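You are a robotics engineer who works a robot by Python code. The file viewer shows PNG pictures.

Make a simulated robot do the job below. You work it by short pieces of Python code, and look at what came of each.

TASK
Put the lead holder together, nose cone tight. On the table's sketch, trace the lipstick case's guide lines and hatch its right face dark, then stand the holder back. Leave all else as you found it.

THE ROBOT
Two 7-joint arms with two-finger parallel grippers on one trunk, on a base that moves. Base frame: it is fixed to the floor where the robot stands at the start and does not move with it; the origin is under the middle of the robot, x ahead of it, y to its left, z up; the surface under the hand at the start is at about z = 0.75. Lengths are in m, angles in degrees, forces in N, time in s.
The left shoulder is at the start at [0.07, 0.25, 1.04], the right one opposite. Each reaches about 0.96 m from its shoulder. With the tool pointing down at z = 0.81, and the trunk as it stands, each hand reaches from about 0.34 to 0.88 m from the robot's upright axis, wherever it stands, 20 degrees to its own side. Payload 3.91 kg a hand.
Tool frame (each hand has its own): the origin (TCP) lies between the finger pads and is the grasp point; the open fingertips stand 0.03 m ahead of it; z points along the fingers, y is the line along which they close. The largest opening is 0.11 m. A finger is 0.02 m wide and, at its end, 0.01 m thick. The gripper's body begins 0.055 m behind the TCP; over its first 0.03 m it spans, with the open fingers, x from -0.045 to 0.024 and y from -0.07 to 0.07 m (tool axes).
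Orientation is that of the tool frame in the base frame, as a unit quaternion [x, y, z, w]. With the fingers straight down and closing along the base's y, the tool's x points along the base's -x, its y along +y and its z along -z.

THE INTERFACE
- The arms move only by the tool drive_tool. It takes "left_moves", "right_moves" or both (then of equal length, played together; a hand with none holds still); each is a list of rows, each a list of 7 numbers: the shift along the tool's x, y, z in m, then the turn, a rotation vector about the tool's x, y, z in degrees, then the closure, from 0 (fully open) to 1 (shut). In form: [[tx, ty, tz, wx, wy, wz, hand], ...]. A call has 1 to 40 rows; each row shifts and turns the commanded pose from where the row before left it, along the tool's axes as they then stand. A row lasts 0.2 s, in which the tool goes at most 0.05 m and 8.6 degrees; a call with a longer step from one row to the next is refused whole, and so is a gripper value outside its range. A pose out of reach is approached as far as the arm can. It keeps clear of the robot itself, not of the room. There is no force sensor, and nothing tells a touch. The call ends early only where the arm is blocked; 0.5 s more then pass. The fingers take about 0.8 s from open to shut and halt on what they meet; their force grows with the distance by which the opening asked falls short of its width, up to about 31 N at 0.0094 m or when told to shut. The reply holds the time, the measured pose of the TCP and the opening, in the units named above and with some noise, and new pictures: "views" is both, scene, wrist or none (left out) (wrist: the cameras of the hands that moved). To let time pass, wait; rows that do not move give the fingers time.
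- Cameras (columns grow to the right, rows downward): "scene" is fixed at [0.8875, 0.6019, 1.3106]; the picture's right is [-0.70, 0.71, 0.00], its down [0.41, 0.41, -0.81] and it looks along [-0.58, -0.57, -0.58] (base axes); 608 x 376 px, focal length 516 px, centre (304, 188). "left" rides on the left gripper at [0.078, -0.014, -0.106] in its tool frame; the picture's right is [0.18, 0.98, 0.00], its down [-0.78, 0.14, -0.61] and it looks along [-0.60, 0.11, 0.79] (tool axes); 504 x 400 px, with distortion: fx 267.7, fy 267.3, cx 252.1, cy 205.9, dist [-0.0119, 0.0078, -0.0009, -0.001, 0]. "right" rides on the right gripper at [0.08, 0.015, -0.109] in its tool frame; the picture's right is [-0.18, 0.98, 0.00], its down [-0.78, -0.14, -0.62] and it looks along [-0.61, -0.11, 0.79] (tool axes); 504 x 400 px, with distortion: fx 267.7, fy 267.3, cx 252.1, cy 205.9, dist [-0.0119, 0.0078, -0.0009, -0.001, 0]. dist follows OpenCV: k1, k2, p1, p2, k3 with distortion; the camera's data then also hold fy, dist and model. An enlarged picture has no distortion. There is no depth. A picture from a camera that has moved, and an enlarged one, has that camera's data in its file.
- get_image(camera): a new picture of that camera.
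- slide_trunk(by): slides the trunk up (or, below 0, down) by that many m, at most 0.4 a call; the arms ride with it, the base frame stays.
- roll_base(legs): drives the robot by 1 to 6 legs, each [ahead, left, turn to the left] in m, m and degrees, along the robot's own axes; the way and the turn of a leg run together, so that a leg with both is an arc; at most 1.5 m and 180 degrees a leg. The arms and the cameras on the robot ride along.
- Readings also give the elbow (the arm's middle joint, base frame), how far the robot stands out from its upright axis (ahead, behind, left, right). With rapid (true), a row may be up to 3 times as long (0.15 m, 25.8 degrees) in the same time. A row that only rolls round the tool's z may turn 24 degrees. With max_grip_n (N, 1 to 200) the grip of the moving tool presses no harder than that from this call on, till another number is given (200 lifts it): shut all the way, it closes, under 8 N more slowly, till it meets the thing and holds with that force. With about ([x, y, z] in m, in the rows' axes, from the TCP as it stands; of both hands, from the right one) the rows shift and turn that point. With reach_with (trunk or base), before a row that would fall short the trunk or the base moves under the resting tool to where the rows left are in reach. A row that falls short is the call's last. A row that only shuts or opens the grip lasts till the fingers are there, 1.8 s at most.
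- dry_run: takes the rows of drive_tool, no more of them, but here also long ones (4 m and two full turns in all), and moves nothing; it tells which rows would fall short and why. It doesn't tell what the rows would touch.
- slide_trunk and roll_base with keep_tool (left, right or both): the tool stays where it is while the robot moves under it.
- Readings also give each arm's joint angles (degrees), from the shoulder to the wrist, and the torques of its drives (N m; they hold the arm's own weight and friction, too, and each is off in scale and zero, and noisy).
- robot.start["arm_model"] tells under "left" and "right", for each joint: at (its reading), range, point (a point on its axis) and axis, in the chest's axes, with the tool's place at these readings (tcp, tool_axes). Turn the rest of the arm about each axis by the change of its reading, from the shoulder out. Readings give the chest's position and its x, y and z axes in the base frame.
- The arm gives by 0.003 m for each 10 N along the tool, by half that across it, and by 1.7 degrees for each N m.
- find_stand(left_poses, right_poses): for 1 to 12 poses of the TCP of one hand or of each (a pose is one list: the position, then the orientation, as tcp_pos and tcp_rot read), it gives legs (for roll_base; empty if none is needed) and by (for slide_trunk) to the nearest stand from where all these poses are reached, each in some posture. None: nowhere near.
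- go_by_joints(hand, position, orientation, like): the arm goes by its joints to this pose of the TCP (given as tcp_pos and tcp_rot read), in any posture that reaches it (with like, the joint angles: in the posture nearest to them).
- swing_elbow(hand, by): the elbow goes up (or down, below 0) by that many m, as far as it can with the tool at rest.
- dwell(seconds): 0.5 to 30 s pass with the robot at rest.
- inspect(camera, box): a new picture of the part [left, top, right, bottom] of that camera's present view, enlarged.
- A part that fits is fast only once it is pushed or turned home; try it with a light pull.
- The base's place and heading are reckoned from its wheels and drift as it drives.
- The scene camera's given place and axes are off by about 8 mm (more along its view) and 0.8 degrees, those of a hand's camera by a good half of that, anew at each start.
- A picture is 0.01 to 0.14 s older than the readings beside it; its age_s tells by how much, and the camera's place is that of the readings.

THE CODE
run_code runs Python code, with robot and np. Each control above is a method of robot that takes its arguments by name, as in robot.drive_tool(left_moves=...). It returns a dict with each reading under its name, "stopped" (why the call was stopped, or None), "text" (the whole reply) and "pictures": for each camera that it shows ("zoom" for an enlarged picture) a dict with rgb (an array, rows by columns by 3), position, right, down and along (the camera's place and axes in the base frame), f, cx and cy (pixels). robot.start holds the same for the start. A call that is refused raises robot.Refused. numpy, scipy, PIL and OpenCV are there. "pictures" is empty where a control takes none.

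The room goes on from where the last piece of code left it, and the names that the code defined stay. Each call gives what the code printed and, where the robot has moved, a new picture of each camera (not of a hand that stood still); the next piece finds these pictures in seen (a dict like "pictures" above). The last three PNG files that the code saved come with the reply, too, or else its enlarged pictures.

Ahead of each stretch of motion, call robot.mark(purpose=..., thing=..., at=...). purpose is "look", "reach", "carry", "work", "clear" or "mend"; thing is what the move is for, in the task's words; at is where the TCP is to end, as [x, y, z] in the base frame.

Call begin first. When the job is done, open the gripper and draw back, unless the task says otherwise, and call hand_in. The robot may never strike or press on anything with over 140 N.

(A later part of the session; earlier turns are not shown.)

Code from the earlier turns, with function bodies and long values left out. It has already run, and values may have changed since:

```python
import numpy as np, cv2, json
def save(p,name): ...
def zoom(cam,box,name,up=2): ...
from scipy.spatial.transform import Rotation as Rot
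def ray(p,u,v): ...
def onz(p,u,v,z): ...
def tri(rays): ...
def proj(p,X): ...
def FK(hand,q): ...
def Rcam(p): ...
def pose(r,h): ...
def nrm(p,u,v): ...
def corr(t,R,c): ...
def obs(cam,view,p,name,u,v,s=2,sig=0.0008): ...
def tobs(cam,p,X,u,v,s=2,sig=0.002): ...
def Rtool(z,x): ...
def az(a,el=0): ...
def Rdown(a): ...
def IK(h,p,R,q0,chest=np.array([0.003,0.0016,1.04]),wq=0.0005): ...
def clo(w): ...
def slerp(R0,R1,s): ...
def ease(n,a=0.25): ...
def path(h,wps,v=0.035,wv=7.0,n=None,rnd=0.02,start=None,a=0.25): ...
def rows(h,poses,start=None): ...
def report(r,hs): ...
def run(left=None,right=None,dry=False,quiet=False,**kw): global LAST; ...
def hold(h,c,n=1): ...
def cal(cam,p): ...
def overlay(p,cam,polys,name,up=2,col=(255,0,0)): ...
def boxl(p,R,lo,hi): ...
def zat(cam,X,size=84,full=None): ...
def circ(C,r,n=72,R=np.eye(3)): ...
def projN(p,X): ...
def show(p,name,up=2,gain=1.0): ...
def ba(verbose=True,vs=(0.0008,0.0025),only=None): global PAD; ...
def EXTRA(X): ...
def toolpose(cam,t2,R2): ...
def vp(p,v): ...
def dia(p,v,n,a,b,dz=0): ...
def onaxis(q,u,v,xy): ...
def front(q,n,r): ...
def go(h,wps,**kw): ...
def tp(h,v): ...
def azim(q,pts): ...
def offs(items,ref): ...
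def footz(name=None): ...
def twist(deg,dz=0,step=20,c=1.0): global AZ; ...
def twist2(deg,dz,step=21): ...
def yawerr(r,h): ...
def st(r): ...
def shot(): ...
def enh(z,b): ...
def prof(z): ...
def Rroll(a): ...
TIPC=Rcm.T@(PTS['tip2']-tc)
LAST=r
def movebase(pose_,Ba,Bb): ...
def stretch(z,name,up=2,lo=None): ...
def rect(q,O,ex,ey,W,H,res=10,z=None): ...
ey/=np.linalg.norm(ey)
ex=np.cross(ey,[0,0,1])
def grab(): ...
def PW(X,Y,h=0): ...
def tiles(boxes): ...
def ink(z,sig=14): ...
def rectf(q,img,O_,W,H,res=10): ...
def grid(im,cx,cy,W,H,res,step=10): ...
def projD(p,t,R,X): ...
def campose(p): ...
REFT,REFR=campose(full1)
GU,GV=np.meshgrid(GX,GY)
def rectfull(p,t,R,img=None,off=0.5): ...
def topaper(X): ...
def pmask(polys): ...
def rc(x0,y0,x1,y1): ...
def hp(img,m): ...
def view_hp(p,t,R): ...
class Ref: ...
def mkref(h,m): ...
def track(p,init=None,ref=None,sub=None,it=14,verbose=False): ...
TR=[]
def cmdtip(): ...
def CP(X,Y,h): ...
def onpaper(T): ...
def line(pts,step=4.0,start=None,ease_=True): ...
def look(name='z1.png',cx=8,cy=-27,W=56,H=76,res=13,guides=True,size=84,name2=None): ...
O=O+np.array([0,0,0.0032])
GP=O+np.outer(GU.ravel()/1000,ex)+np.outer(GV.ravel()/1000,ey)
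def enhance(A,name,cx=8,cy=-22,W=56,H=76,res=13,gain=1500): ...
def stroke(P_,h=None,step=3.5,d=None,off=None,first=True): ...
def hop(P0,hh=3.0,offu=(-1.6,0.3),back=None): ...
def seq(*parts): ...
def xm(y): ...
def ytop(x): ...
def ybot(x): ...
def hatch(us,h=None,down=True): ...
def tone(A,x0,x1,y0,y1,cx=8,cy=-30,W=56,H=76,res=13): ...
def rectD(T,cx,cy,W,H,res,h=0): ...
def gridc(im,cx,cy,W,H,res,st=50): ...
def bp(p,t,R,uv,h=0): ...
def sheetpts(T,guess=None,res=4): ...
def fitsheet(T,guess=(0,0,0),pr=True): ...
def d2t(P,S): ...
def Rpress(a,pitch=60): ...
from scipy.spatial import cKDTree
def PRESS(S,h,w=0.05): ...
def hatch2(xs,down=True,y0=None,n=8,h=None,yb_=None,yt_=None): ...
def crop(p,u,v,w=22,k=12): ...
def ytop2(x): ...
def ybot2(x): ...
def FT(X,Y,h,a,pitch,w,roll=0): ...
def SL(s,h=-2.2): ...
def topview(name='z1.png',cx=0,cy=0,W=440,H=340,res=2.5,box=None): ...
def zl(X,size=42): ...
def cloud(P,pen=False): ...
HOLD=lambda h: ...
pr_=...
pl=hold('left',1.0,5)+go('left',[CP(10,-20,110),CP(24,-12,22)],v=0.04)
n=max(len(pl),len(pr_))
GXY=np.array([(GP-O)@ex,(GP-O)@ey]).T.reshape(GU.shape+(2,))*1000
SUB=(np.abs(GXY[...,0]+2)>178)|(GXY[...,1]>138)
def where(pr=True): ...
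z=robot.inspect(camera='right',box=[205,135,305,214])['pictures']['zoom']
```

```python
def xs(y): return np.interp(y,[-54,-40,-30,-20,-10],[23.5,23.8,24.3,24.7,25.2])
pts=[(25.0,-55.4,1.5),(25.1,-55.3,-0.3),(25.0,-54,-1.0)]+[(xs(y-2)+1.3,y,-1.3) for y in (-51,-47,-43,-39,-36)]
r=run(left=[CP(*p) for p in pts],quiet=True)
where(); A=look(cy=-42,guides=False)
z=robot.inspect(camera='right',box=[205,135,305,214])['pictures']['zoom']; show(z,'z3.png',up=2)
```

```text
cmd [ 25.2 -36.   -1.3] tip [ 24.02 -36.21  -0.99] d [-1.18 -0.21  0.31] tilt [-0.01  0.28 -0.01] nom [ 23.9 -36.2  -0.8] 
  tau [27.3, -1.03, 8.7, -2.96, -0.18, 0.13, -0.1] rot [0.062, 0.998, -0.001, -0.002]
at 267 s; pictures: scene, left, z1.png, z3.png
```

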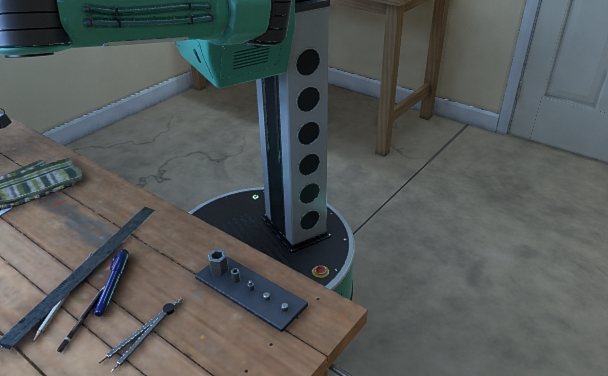

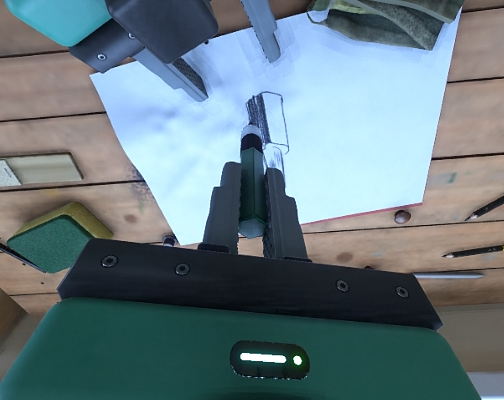

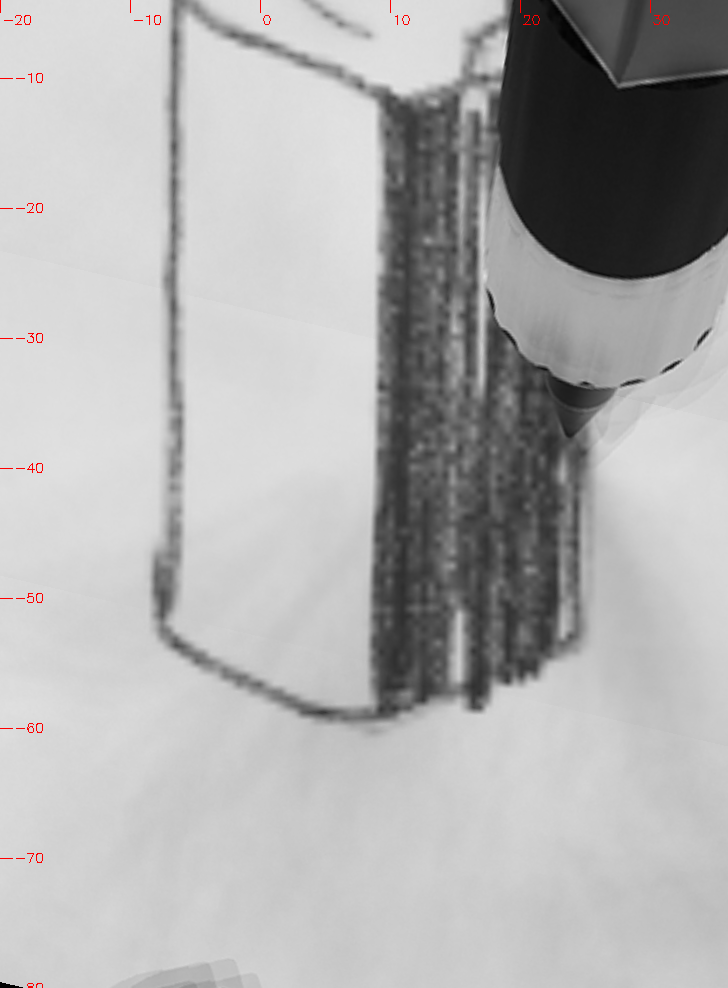

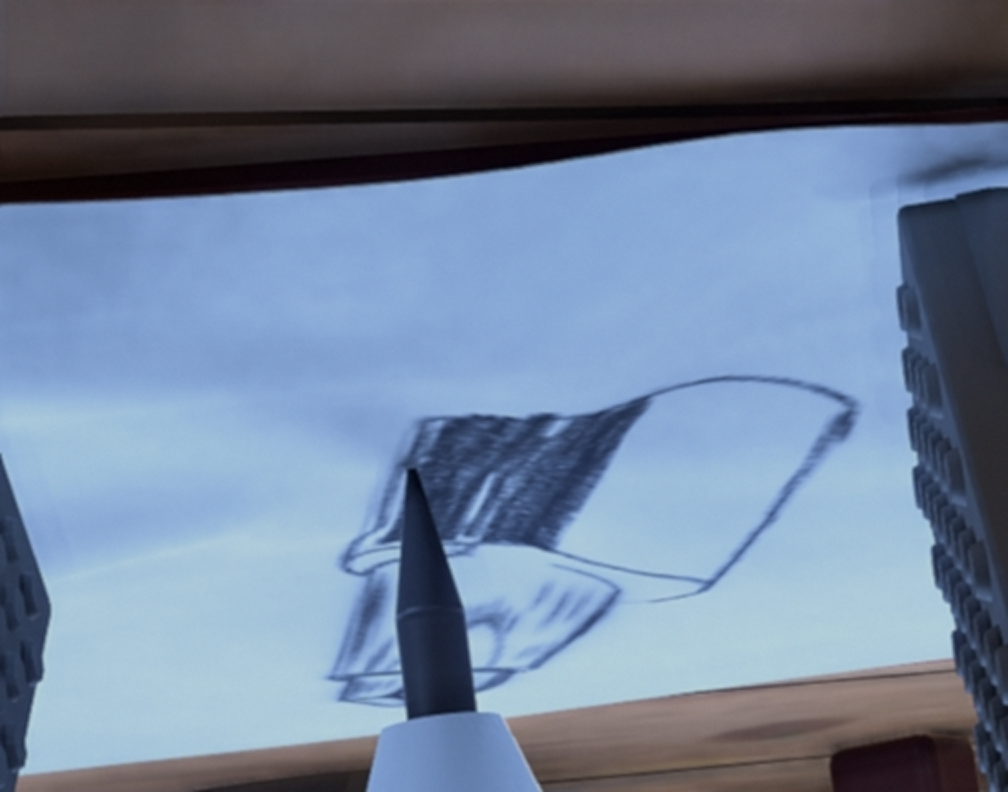

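```python
pts=[(xs(y-2)+1.0,y,-1.6) for y in (-33,-28,-23,-18,-13.5,-10,-8)]
r=run(left=[CP(*p) for p in pts],quiet=True)
where(); A=look(cy=-34,guides=False)
```

```text
cmd [26.2 -8.  -1.6] tip [25.74 -7.41 -1.14] d [-0.46  0.59  0.46] tilt [0.02 0.04 0.04] nom [26.3 -6.7 -0.8] 
  tau [27.9, 0.24, 8.19, -2.2, -0.05, 0.08, 0.06] rot [0.062, 0.998, -0.001, -0.001]
at 272 s; pictures: scene, left, z1.png
```

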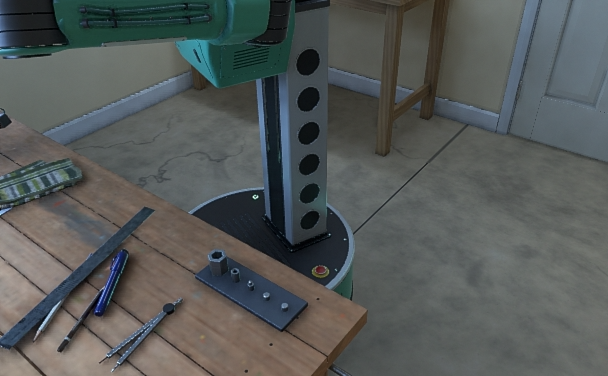

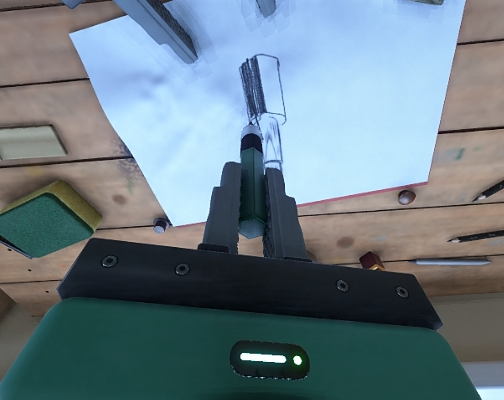

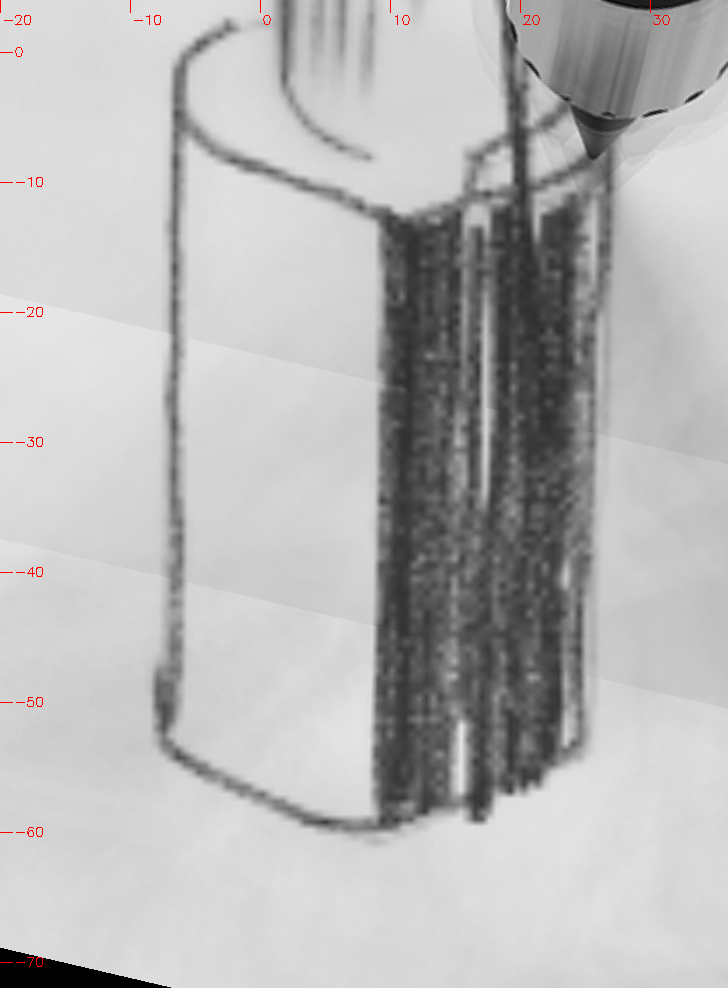

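```python
def rect1(cy=-34,res=6):
    T=TR[-1]; g=rectD(T,8,cy,56,76,res).astype(np.float32).mean(2); return g/np.percentile(g,80)
G0=rect1()
def shifted():
    g=rect1(); tpl=G0[int((4+30)*6):int((4+64)*6),int(8*6):int(34*6)]
    m=cv2.matchTemplate(g,tpl,cv2.TM_CCOEFF_NORMED); _,mx,_,loc=cv2.minMaxLoc(m)
    return np.array([loc[0]/6-8,-(loc[1]/6-34)]),mx
def upstroke(xf,y0,y1,dh=0.0,hh=6.5):
    c=cmdtip(); xo=lambda y:np.interp(y,[-54,-38,-10],[1.3,1.1,0.6]); hf=lambda y:np.interp(y,[-52,-30,-10],[-1.8,-1.8,-2.05])+dh
    s=np.array([xf(y0)+1.4,y0-1.2]); d=s-c[:2]; pts=[(c[0],c[1]-1.0,1.5),(c[0]+0.08*d[0],c[1]-1+0.08*d[1],hh-1)]
    n=max(2,int(np.ceil(np.linalg.norm(d)/14)))
    pts+=[(*(c[:2]+d*(0.1+0.9*np.sin(np.pi/2*k/n))),hh if k<n else hh-1.5) for k in range(1,n+1)]
    pts+=[(*s,1.5),(*s,-0.5),(s[0],y0+0.8,hf(y0)+0.2)]
    n=max(2,int(np.ceil((y1-y0)/6.5)))
    pts+=[(xf(y-2)+xo(y),y,hf(y)) for y in np.linspace(y0+0.8,y1+1.2,n+1)[1:]]
    return [CP(*p) for p in pts]
def strokes(lst):
    for a in lst:
        r=run(left=upstroke(*a),quiet=True); t=where(False); s,mx=shifted()
        print('d',(t-cmdtip()).round(1),'tilt',np.degrees(Rot.from_matrix(TR[-1]['R']@REFR.T).as_rotvec()).round(2)[:2],'tau',r['left_joint torques'][:5],'shift',s.round(1),round(mx,2))
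        if np.linalg.norm(s)>1.2 or mx<0.8: print('STOP'); break
robot.mark(purpose='work',thing="lipstick case's right face",at=[float(x) for x in CP(26.5,-8,-2)[0]])
strokes([(lambda y:xs(y)+0.1,-54.2,-9.3),(lambda y:xs(y)+0.6,-53.8,-9.0)])
A=look(cy=-34,guides=False)
```

```text
d [-0.6 -0.5  1.4] tilt [-0.05  0.42] tau [27.6, -0.28, 7.3, -2.17, -0.31] shift [0.  0.2] 0.99
d [-0.1 -1.1  1.4] tilt [0.01 0.59] tau [27.11, -0.56, 6.55, -2.63, -0.47] shift [0.  0.2] 1.0
at 279 s; pictures: scene, z1.png
```

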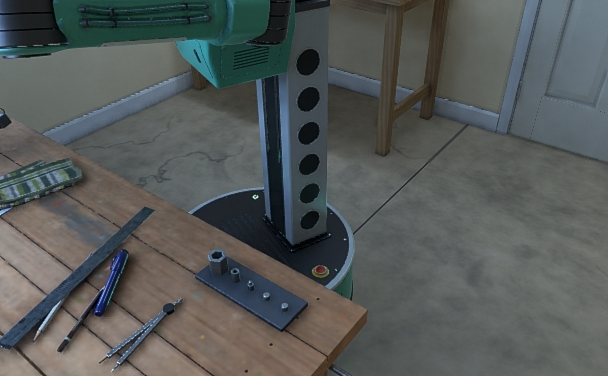

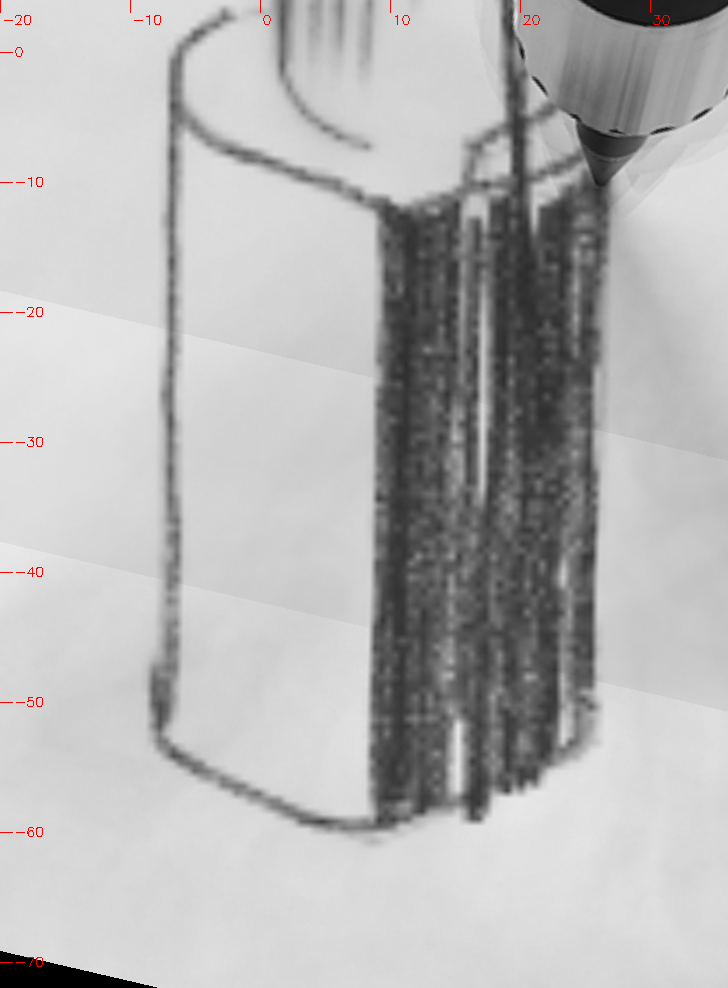

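```python
def upstroke(xf,y0,y1,dh=0.3,hh=6.5):
    c=cmdtip(); xo=lambda y:np.interp(y,[-54,-38,-10],[0.4,0.2,0.0]); hf=lambda y:np.interp(y,[-52,-30,-10],[-1.9,-1.8,-1.95])+dh
    s=np.array([xf(y0)+0.4,y0-1.6]); d=s-c[:2]; pts=[(c[0],c[1]-1.0,1.5),(c[0]+0.08*d[0],c[1]-1+0.08*d[1],hh-1)]
    n=max(2,int(np.ceil(np.linalg.norm(d)/14)))
    pts+=[(*(c[:2]+d*(0.1+0.9*np.sin(np.pi/2*k/n))),hh if k<n else hh-1.5) for k in range(1,n+1)]
    pts+=[(*s,1.0),(*s,-1.1),(s[0],y0+0.3,hf(y0))]
    n=max(2,int(np.ceil((y1-y0)/6.5)))
    pts+=[(xf(y-2)+xo(y),y,hf(y)) for y in np.linspace(y0+0.3,y1+1.6,n+1)[1:]]
    return [CP(*p) for p in pts]
xg=lambda y:np.interp(y,[-54,-40,-22,-10],[23.4,23.4,24.2,24.5])
strokes([(xg,-54.5,-9.6),(lambda y:np.interp(y,[-50,-35,-11],[16.7,17.1,17.3]),-42,-11.2),(lambda y:np.interp(y,[-57,-35,-11],[15.2,15.1,15.8]),-57.3,-11.5)])
A=look(cy=-34,guides=False)
```

```text
d [ 0.4 -1.   1. ] tilt [0.02 0.51] tau [26.86, -0.7, 6.98, -2.3, -0.41] shift [0.  0.2] 0.99
d [0.3 1.1 0.8] tilt [0.01 0.12] tau [26.97, -0.34, 7.95, -1.45, -0.1] shift [ 0.2 -0.2] 0.99
d [0.1 0.2 0.8] tilt [0.09 0.36] tau [27.9, -0.53, 7.58, -2.34, -0.16] shift [ 0.5 -0.2] 0.99
at 290 s; pictures: scene, left, z1.png
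```

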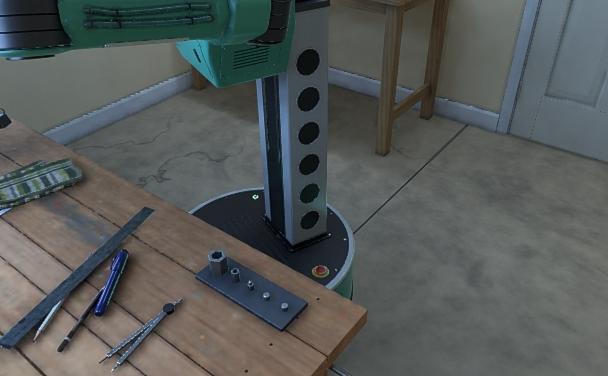

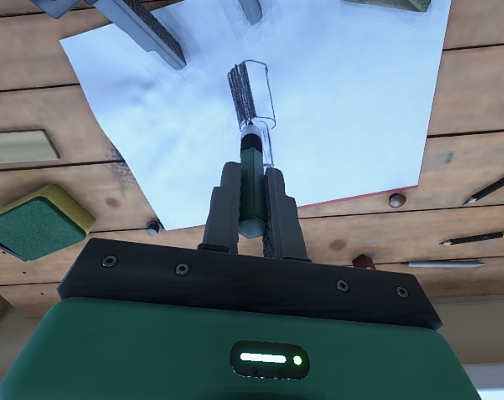

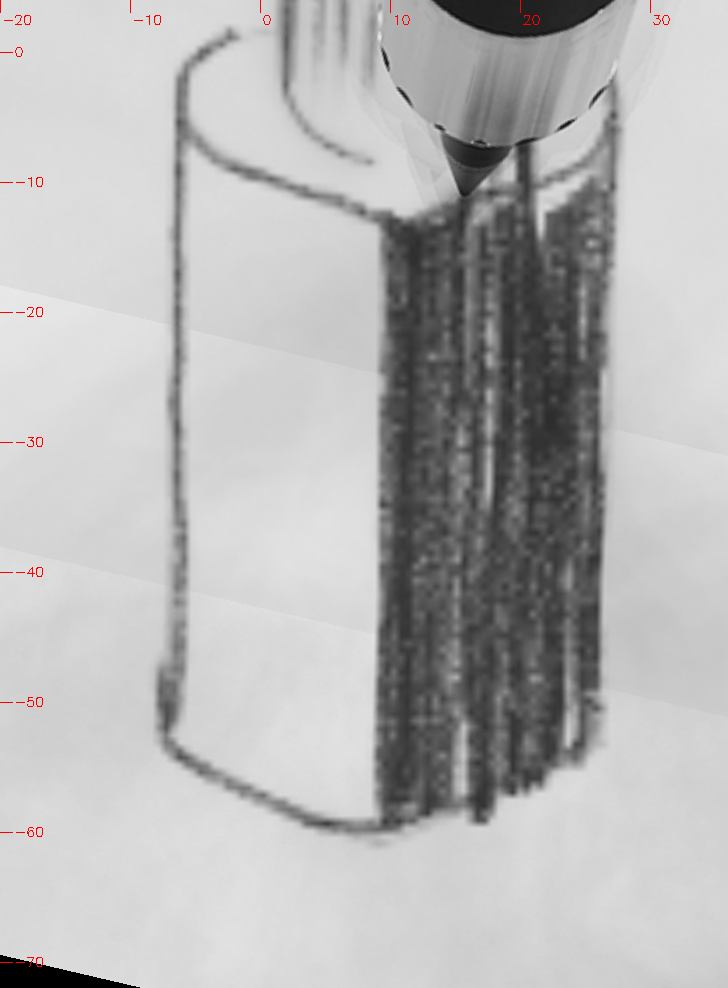

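```python
def tonemap(A,cy=-34,x0=9.5,x1=27):
    pap=np.median(tone(A,-3,6,-45,-20,cy=cy))
    xs_=np.arange(x0,x1,0.5); print('     '+' '.join('%2d'%x if x%1==0 else '  ' for x in xs_))
    for y in np.arange(-10,-60,-3.): print('%4d '%y+' '.join('%2d'%max(0,100*(1-tone(A,x-.25,x+.25,y-1.5,y+1.5,cy=cy).mean()/pap)) for x in xs_))
tonemap(A)
```

```text
10    11    12    13    14    15    16    17    18    19    20    21    22    23    24    25    26   
 -10  0  0  0  0  0  3  6  7 10 11 14 37 68 75 69 58 50 48 33 24 29 59 68 46 22 16 14 13 16 20 25 33 39 35 36
 -13 33 44 40 37 39 40 43 47 49 51 59 64 71 56 41 41 41 46 57 59 64 55 64 55 17 27 45 51 57 61 57 54 47 41 47
 -16 34 54 61 64 72 76 71 67 68 62 61 68 64 49 49 62 63 57 61 69 68 65 69 71 64 55 58 60 62 65 58 50 45 44 52
 -19 24 56 64 61 68 72 66 66 66 58 57 68 68 47 50 61 53 47 59 72 72 68 73 74 71 67 65 64 66 68 55 39 54 57 41
 -22 28 51 64 69 72 71 66 63 63 59 55 67 65 48 55 60 40 36 57 74 73 68 69 72 73 73 66 64 69 71 57 44 62 56 38
 -25 31 51 64 68 73 69 62 60 60 58 57 65 67 54 57 65 49 45 59 71 70 61 71 71 71 74 72 70 72 71 64 60 62 54 24
 -28 45 57 63 67 72 68 64 62 56 53 60 63 54 57 64 59 36 41 62 71 67 61 69 73 71 76 75 74 72 68 59 52 58 52 21
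 -31 43 54 63 71 72 66 64 61 57 59 61 48 39 50 66 59 34 50 70 69 61 55 66 73 72 72 70 69 69 68 59 51 58 56 24
 -34 43 50 61 70 69 64 65 62 57 61 62 49 42 50 63 52 31 56 70 61 52 52 61 71 66 63 67 67 68 67 60 51 57 60 38
 -37 42 49 64 69 70 63 62 61 61 62 58 51 52 61 56 49 59 68 67 59 55 56 64 69 65 64 67 66 65 62 60 52 59 62 30
 -40 44 57 68 71 69 58 54 59 59 55 57 50 56 61 54 58 64 65 63 63 60 65 67 61 64 63 66 65 51 48 61 61 66 58 19
 -43 45 64 66 72 71 60 59 64 61 59 56 45 54 63 61 62 66 63 56 59 64 67 68 62 60 66 68 67 58 53 60 65 64 56 14
 -46 57 61 60 68 69 64 62 67 61 54 47 40 51 64 64 62 66 66 59 58 67 66 58 54 55 65 69 68 50 45 59 67 65 55 16
 -49 59 60 59 70 71 63 60 64 57 55 45 43 52 64 66 64 67 61 50 53 62 65 60 51 54 61 68 71 46 34 51 61 55 42 14
 -52 54 58 62 70 71 63 58 62 57 58 58 45 29 42 62 67 68 57 48 58 70 66 56 54 60 67 69 62 32 20 42 53 36 26 12
 -55 57 66 70 70 68 65 59 64 59 56 56 33 15 33 59 67 67 55 47 57 68 61 60 58 60 52 40 28 21 22 23 14  4  1  1
 -58 52 63 63 58 51 48 52 57 49 42 39 29 21 33 55 67 58 36 14 15 17 10 10  4  2  1  0  0  0  0  0  0  0  0  0
at 290 s; pictures: none, as the robot has not moved
```

```python
G0=rect1()
def upstroke(xf,y0,y1,dh=0.15,hh=6.5):
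    c=cmdtip(); xo=lambda y:np.interp(y,[-54,-38,-10],[0.9,0.45,0.0]); hf=lambda y:np.interp(y,[-52,-30,-10],[-1.9,-1.8,-1.95])+dh
    s=np.array([xf(y0)+xo(y0)+0.1,y0-1.6]); d=s-c[:2]; pts=[(c[0],c[1]-1.0,1.5),(c[0]+0.08*d[0],c[1]-1+0.08*d[1],hh-1)]
    n=max(2,int(np.ceil(np.linalg.norm(d)/14)))
    pts+=[(*(c[:2]+d*(0.1+0.9*np.sin(np.pi/2*k/n))),hh if k<n else hh-1.5) for k in range(1,n+1)]
    pts+=[(*s,0.5),(*s,hf(y0)-0.2),(s[0],y0+0.3,hf(y0)-0.3),(xf(y0+1)+xo(y0),y0+3.5,hf(y0)-0.1)]
    n=max(1,int(np.ceil((y1-y0-2)/6.5)))
    pts+=[(xf(y-2)+xo(y),y,hf(y)) for y in np.linspace(y0+3.5,y1+1.6,n+1)[1:]]
    return [CP(*p) for p in pts]
strokes([(lambda y:np.interp(y,[-55,-47,-33,-20],[15.5,15.1,15.5,16.1]),-57.8,-12),
         (lambda y:17.6+0*y,-39,-11.5),
         (lambda y:np.interp(y,[-54,-40,-22,-10],[23.9,23.9,24.9,25.1]),-55.0,-9.6),
         (lambda y:21.5+0*y,-18,-10.6)])
A=look(cy=-34,guides=False); tonemap(A)
```

```text
d [ 0.1 -1.3  1. ] tilt [-0.06  0.62] tau [25.63, 0.25, 7.02, -2.69, -0.45] shift [-0.3  0.3] 0.99
d [-0.1 -1.5  0.9] tilt [-0.1   0.64] tau [26.4, 0.2, 6.61, -2.32, -0.5] shift [-0.5  0.3] 0.99
d [-0.4 -0.5  0.9] tilt [0.03 0.32] tau [28.19, 0.21, 7.46, -2.21, -0.21] shift [-0.5  0.2] 0.99
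d [-0.4 -0.   0.8] tilt [0.03 0.14] tau [27.61, 0.55, 8.06, -2.76, -0.06] shift [-0.5 -0. ] 0.99
        10    11    12    13    14    15    16    17    18    19    20    21    22    23    24    25    26   
 -10  0  0  0  0  0  0  0  0  0  0  0  5 19 34 34 28 38 32 25 30 59 74 71 71 62 47 32 26 29 33 47 49 43 40 44
 -13 38 38 32 32 34 34 37 39 39 47 52 62 60 48 41 42 53 61 61 68 63 69 71 52 45 55 60 62 67 66 65 56 47 49 48
 -16 48 58 62 68 74 73 67 69 65 63 68 68 62 60 66 69 68 67 69 70 66 69 74 70 64 65 69 68 73 71 67 56 50 57 49
 -19 47 64 63 66 74 72 67 71 63 60 68 72 61 58 65 60 51 64 71 72 66 71 75 74 70 69 69 69 75 72 63 62 65 54 34
 -22 46 64 71 74 75 71 66 66 65 57 66 69 61 61 65 52 34 57 72 73 67 66 70 73 74 70 66 70 76 72 62 68 66 53 32
 -25 47 62 69 73 74 67 62 62 61 57 63 69 64 62 67 59 43 60 70 72 58 66 71 70 72 73 71 72 75 72 71 69 66 42 27
 -28 55 63 67 72 72 66 64 59 53 58 64 57 58 66 65 46 29 53 71 71 60 65 71 70 72 75 74 73 71 67 64 63 63 37 24
 -31 53 62 70 74 70 65 64 59 58 62 53 41 49 66 67 46 33 66 72 68 53 59 70 72 71 69 67 67 68 68 61 57 65 36 19
 -34 50 59 69 71 67 64 64 59 59 65 54 44 48 62 61 39 38 71 69 61 50 54 68 67 62 64 66 66 68 67 62 56 65 49 18
 -37 47 61 69 71 66 62 61 60 61 59 52 50 61 64 53 56 65 70 68 60 53 58 68 65 63 66 66 66 64 66 61 59 63 46 13
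 -40 55 66 72 71 61 55 58 60 56 56 52 50 66 63 62 63 65 64 65 61 62 66 62 61 64 64 67 56 45 62 65 66 64 33  7
 -43 63 66 72 73 63 60 65 63 59 57 47 48 64 66 64 65 65 56 58 62 66 68 62 60 64 67 68 63 54 63 67 65 64 25  6
 -46 61 58 66 69 64 61 66 63 55 48 40 45 63 68 62 65 67 60 55 65 67 60 55 54 62 69 69 59 44 58 71 68 65 27  9
 -49 61 56 68 72 64 60 64 59 54 46 40 47 61 69 65 65 62 51 50 59 65 62 53 52 58 66 71 59 32 47 65 65 53 21  6
 -52 59 58 69 71 64 57 62 57 56 56 46 30 34 62 69 68 59 47 53 66 67 58 53 58 66 70 66 46 18 36 61 56 37 17  3
 -55 64 68 70 68 66 58 62 59 54 54 37 14 22 56 67 69 57 46 52 66 62 58 58 60 56 46 34 23 21 26 23 20 14  2  0
 -58 62 64 60 53 47 50 58 51 42 38 29 20 26 50 67 61 42 16 12 16  9  9  5  1  0  0  0  0  0  0  0  0  0  0  0
at 304 s; pictures: scene, left, z1.png
```

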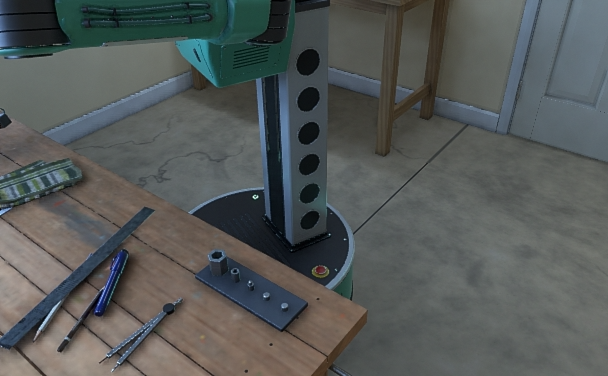

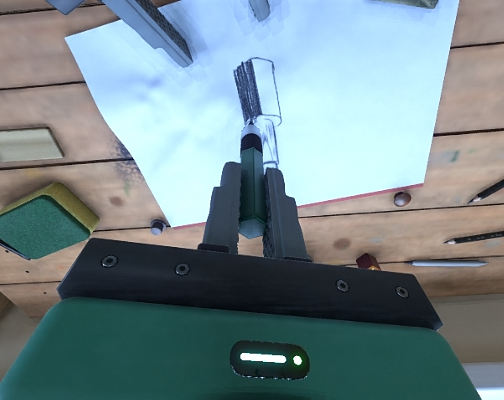

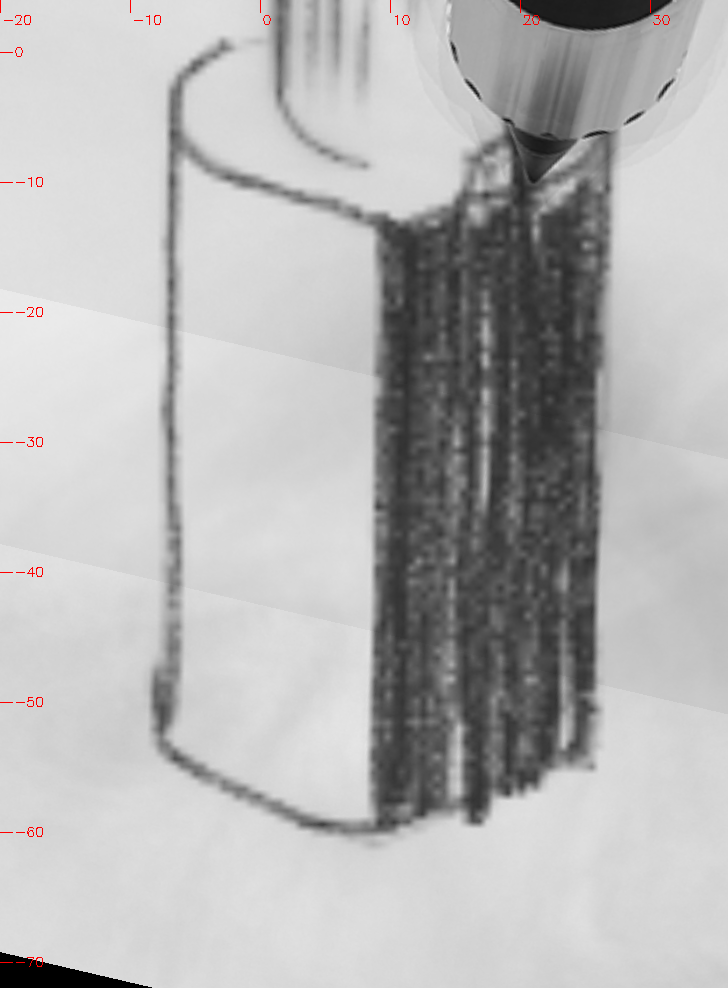

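```python
G0=rect1()
def shifted():
    g=rect1(); tpl=G0[int((4+30)*6):int((4+64)*6),int(8*6):int(34*6)]
    m=cv2.matchTemplate(g,tpl,cv2.TM_CCOEFF_NORMED); _,mx,_,loc=cv2.minMaxLoc(m)
    return np.array([loc[0]/6-8,-(loc[1]/6-34)])*0.6,mx
robot.mark(purpose='work',thing="lipstick case's right face",at=[float(x) for x in CP(17,-14,-2)[0]])
strokes([(lambda y:22.9+0*y,-54.8,-37,0.3),
         (lambda y:np.interp(y,[-55,-47,-33],[14.4,14.1,14.6]),-57.5,-29,0.3),
         (lambda y:16.8+0*y,-38,-14,0.3)])
A=look(cy=-34,guides=False); tonemap(A)
```

```text
d [0.2 0.6 0.5] tilt [-0.05  0.18] tau [27.32, 0.35, 7.87, -2.22, -0.18] shift [0.  0.3] 0.98
d [ 0.  -0.9  0.3] tilt [-0.2  0.4] tau [25.67, -0.08, 7.43, -2.84, -0.36] shift [0.  0.4] 0.98
d [-0.8 -0.6  0.6] tilt [-0.02  0.22] tau [27.08, -0.01, 7.65, -1.63, -0.26] shift [0.  0.2] 0.99
        10    11    12    13    14    15    16    17    18    19    20    21    22    23    24    25    26   
 -10  0  0  1  2  5  7  8 11 17 25 41 47 53 59 61 60 59 56 57 57 50 51 51 44 36 28 18 21 28 33 43 47 41 39 44
 -13 41 42 37 36 38 41 46 48 48 55 60 71 77 82 82 77 73 72 68 69 61 68 66 41 34 46 51 56 63 61 61 52 43 47 45
 -16 45 56 60 66 74 72 67 69 66 64 71 71 69 73 74 72 69 67 67 67 62 66 70 63 55 57 60 60 66 64 59 47 43 51 40
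 -19 48 65 64 66 73 70 66 68 60 57 66 70 64 67 69 60 56 67 72 71 65 70 72 70 66 64 62 63 69 64 53 53 56 43 20
 -22 48 63 69 72 73 68 64 64 61 53 65 67 61 66 66 47 41 64 75 74 67 67 71 72 72 66 62 67 71 65 54 62 58 40 17
 -25 48 62 68 72 72 65 60 60 58 55 62 67 64 67 71 55 48 65 73 72 60 71 71 70 73 71 68 70 71 68 66 64 58 27 13
 -28 56 63 67 72 71 66 63 57 52 58 65 58 61 69 69 46 34 59 73 70 60 67 72 70 74 75 73 72 68 63 60 59 56 23 13
 -31 53 62 70 73 68 64 63 58 57 62 56 56 61 70 70 51 48 70 73 67 53 63 72 72 72 70 69 69 70 67 58 56 60 27 12
 -34 50 60 69 70 66 64 63 58 59 65 60 60 62 68 66 58 63 73 69 60 51 59 71 68 64 68 68 69 70 68 60 57 64 44 14
 -37 48 62 69 70 65 62 61 60 62 60 57 62 68 66 63 67 70 71 68 60 56 63 70 67 65 68 68 69 69 70 62 61 64 42 12
 -40 56 67 71 70 60 55 58 59 55 57 59 63 68 64 64 67 66 65 66 62 64 68 63 64 65 66 68 59 59 69 66 67 63 28  8
 -43 64 66 72 71 61 59 65 61 59 61 58 60 66 66 65 66 65 57 59 63 67 68 62 60 65 67 68 63 61 69 68 65 62 20  7
 -46 61 59 67 69 64 61 67 62 54 51 51 59 69 68 63 66 67 60 57 66 67 60 55 55 64 69 68 55 47 66 72 67 61 22  8
 -49 61 58 69 72 64 60 64 59 54 45 48 61 69 70 66 67 63 52 52 61 66 61 52 53 60 67 72 55 34 53 69 64 49 16  5
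 -52 60 61 70 72 65 58 63 57 56 57 51 50 57 67 70 69 60 48 56 68 66 58 54 59 66 70 65 42 21 46 65 55 34 14  2
 -55 65 69 71 69 67 60 64 60 55 55 39 39 55 64 69 69 56 47 55 67 62 59 58 61 56 45 33 23 24 29 23 19 13  2  0
 -58 61 64 61 54 49 52 60 52 44 40 32 28 37 56 68 61 40 16 15 19 11 12  6  3  1  0  0  0  0  0  0  0  0  0  0
at 313 s; pictures: scene, left, z1.png
```

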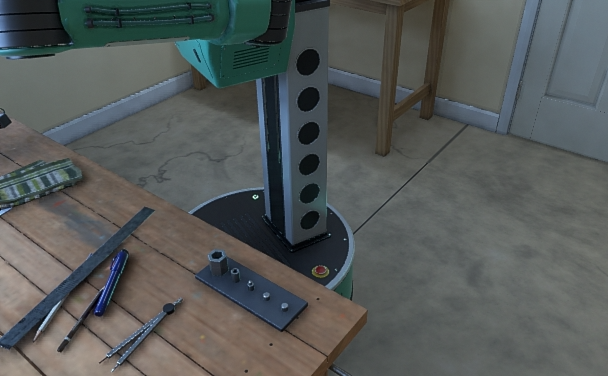

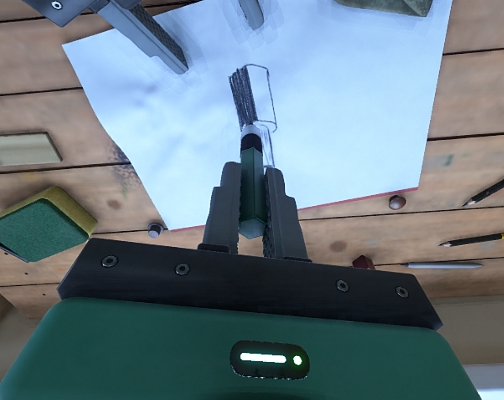

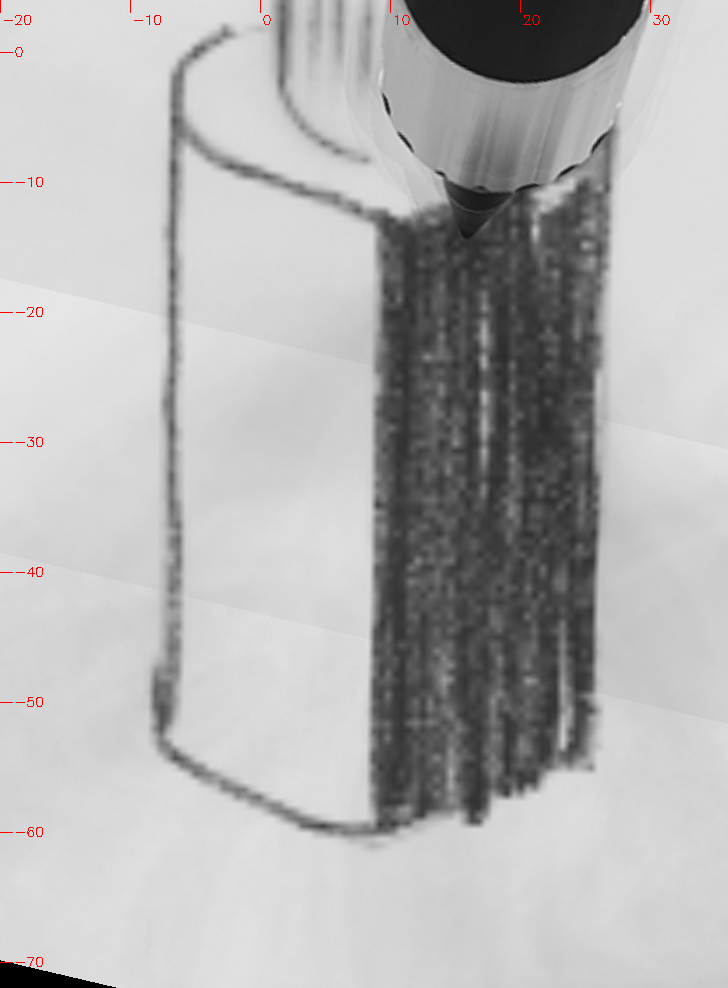

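```python
robot.mark(purpose='work',thing="lipstick case's guide lines",at=[float(x) for x in CP(-3.5,0.5,2)[0]])
pts=[(16.8,-13.4,1.5),(15,-12,6),(6,-5.5,6.5),(-2,-0.3,5),(-3.6,0.4,1.5)]
r=run(left=[CP(*p) for p in pts],quiet=True)
where(); A=look(cy=-18,guides=False)
```

```text
cmd [-3.6  0.4  1.5] tip [-3.54  1.18  0.6 ] d [ 0.06  0.78 -0.9 ] tilt [ 0.02 -0.07  0.01] nom [-3.7  1.7  1.1] 
  tau [28.37, 0.04, 9.08, -1.5, 0.1, 0.08, -0.07] rot [0.063, 0.998, 0.0, 0.0]
at 314 s; pictures: scene, left, z1.png
```

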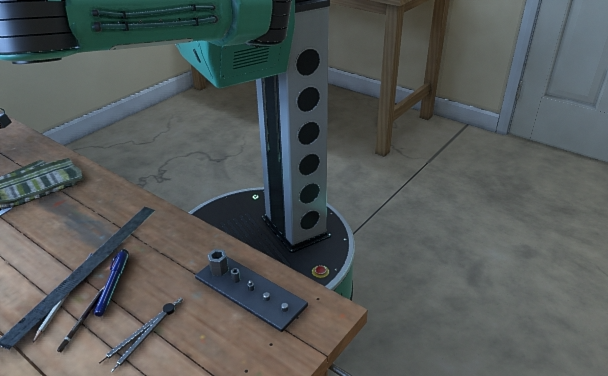

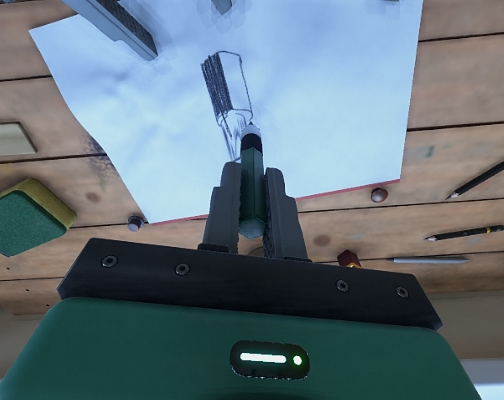

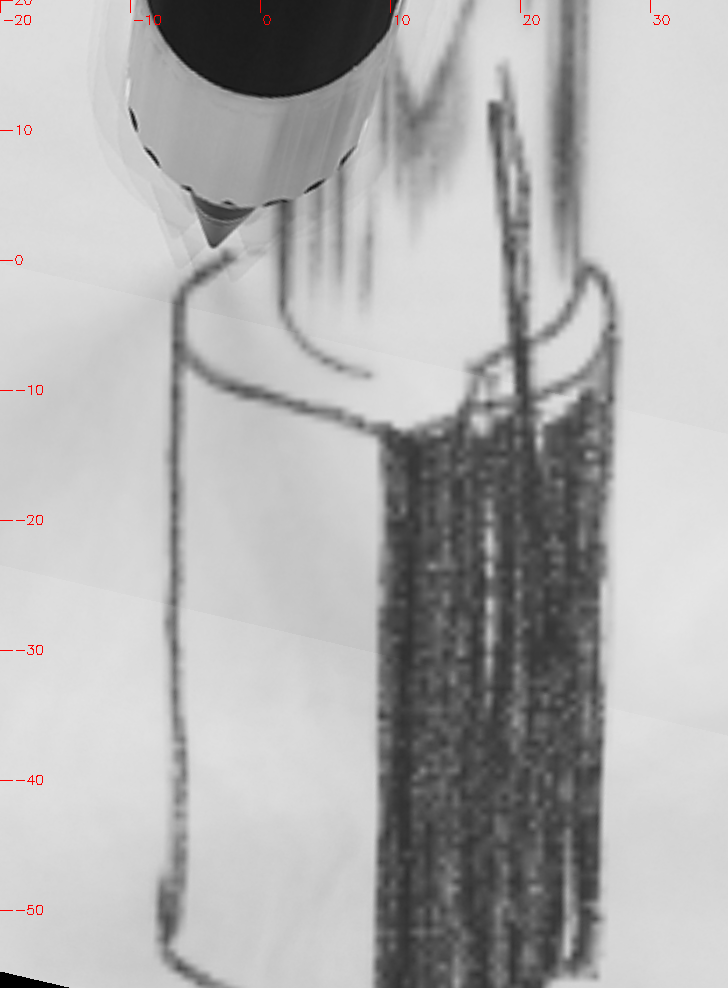

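```python
pts=[(-3.0,-0.2,-0.2),(-2.2,-0.3,-1.3),(0.3,0.0,-1.35),(2.2,0.2,-1.35),(3.3,0.3,-1.35),(3.3,0.3,-1.35),(2.2,0.3,1.0),(3,2,7),(12,8,16),(20,14,22)]
r=run(left=[CP(*p) for p in pts],quiet=True)
where(); A=look(cy=-22,guides=False,name2='z2.png')
```

```text
cmd [20. 14. 22.] tip [19.94 13.47 20.53] d [-0.06 -0.53 -1.47] tilt [ 0.   -0.03  0.  ] nom [20.3 14.5 21.3] 
  tau [30.33, -0.18, 8.72, -2.28, 0.04, 0.01, 0.09] rot [0.063, 0.998, -0.001, 0.0]
at 317 s; pictures: scene, left, z1.png, z2.png
```

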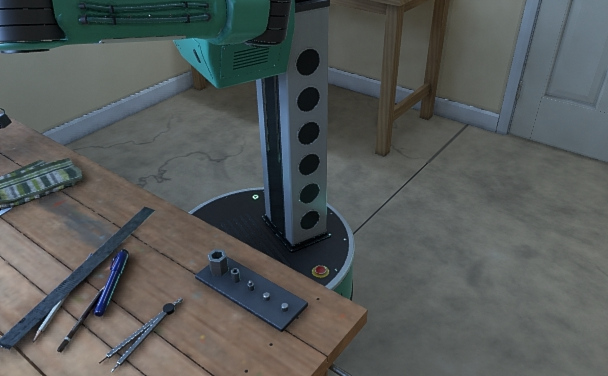

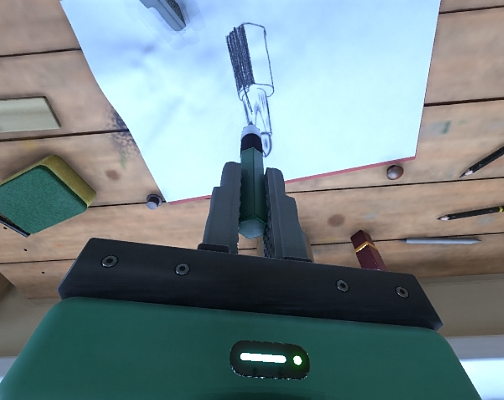

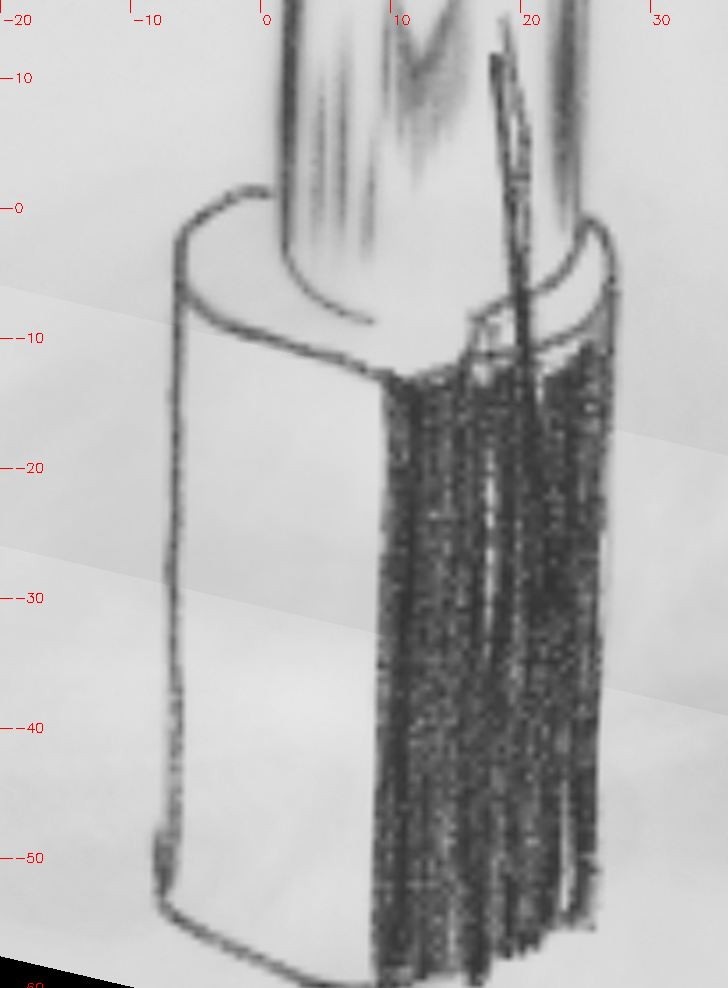

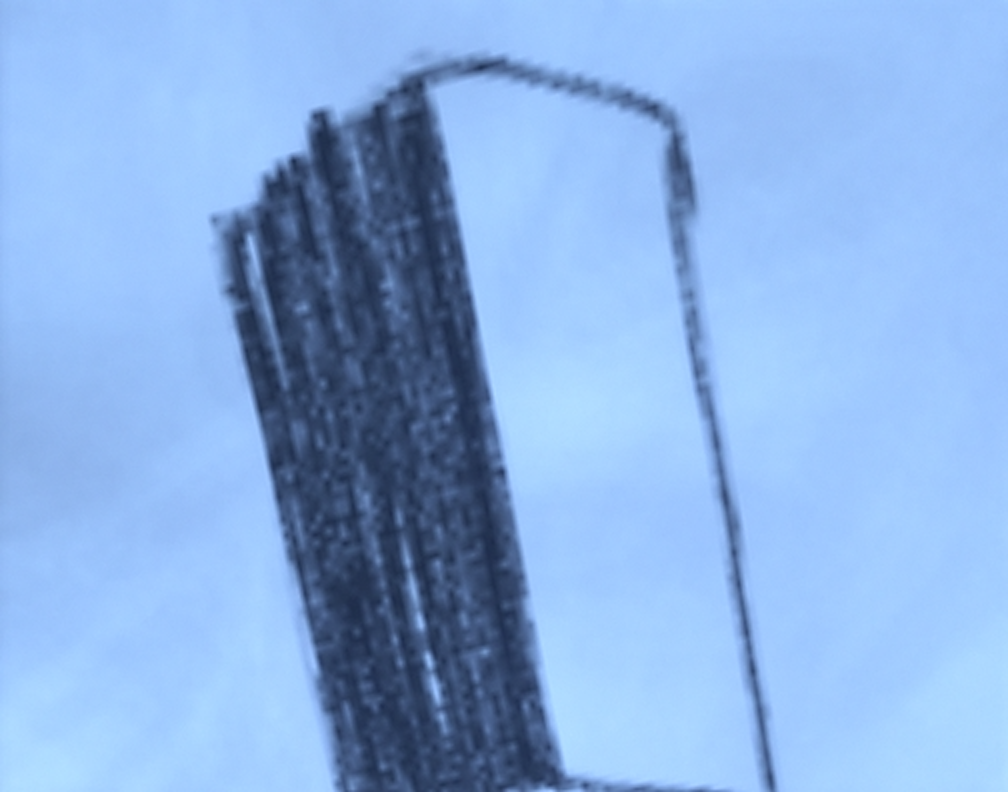

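```python
T=TR[-1]
wl3=zl(PW(-125,112,5),50); wr3=zl(PW(159,88,3),50)
show(wl3,'z1.png',2); show(wr3,'z2.png',2)
wr4=zat('right',PW(159,88,5)); show(wr4,'z3.png',2)
```

```text
at 317 s; pictures: z1.png, z2.png, z3.png
```

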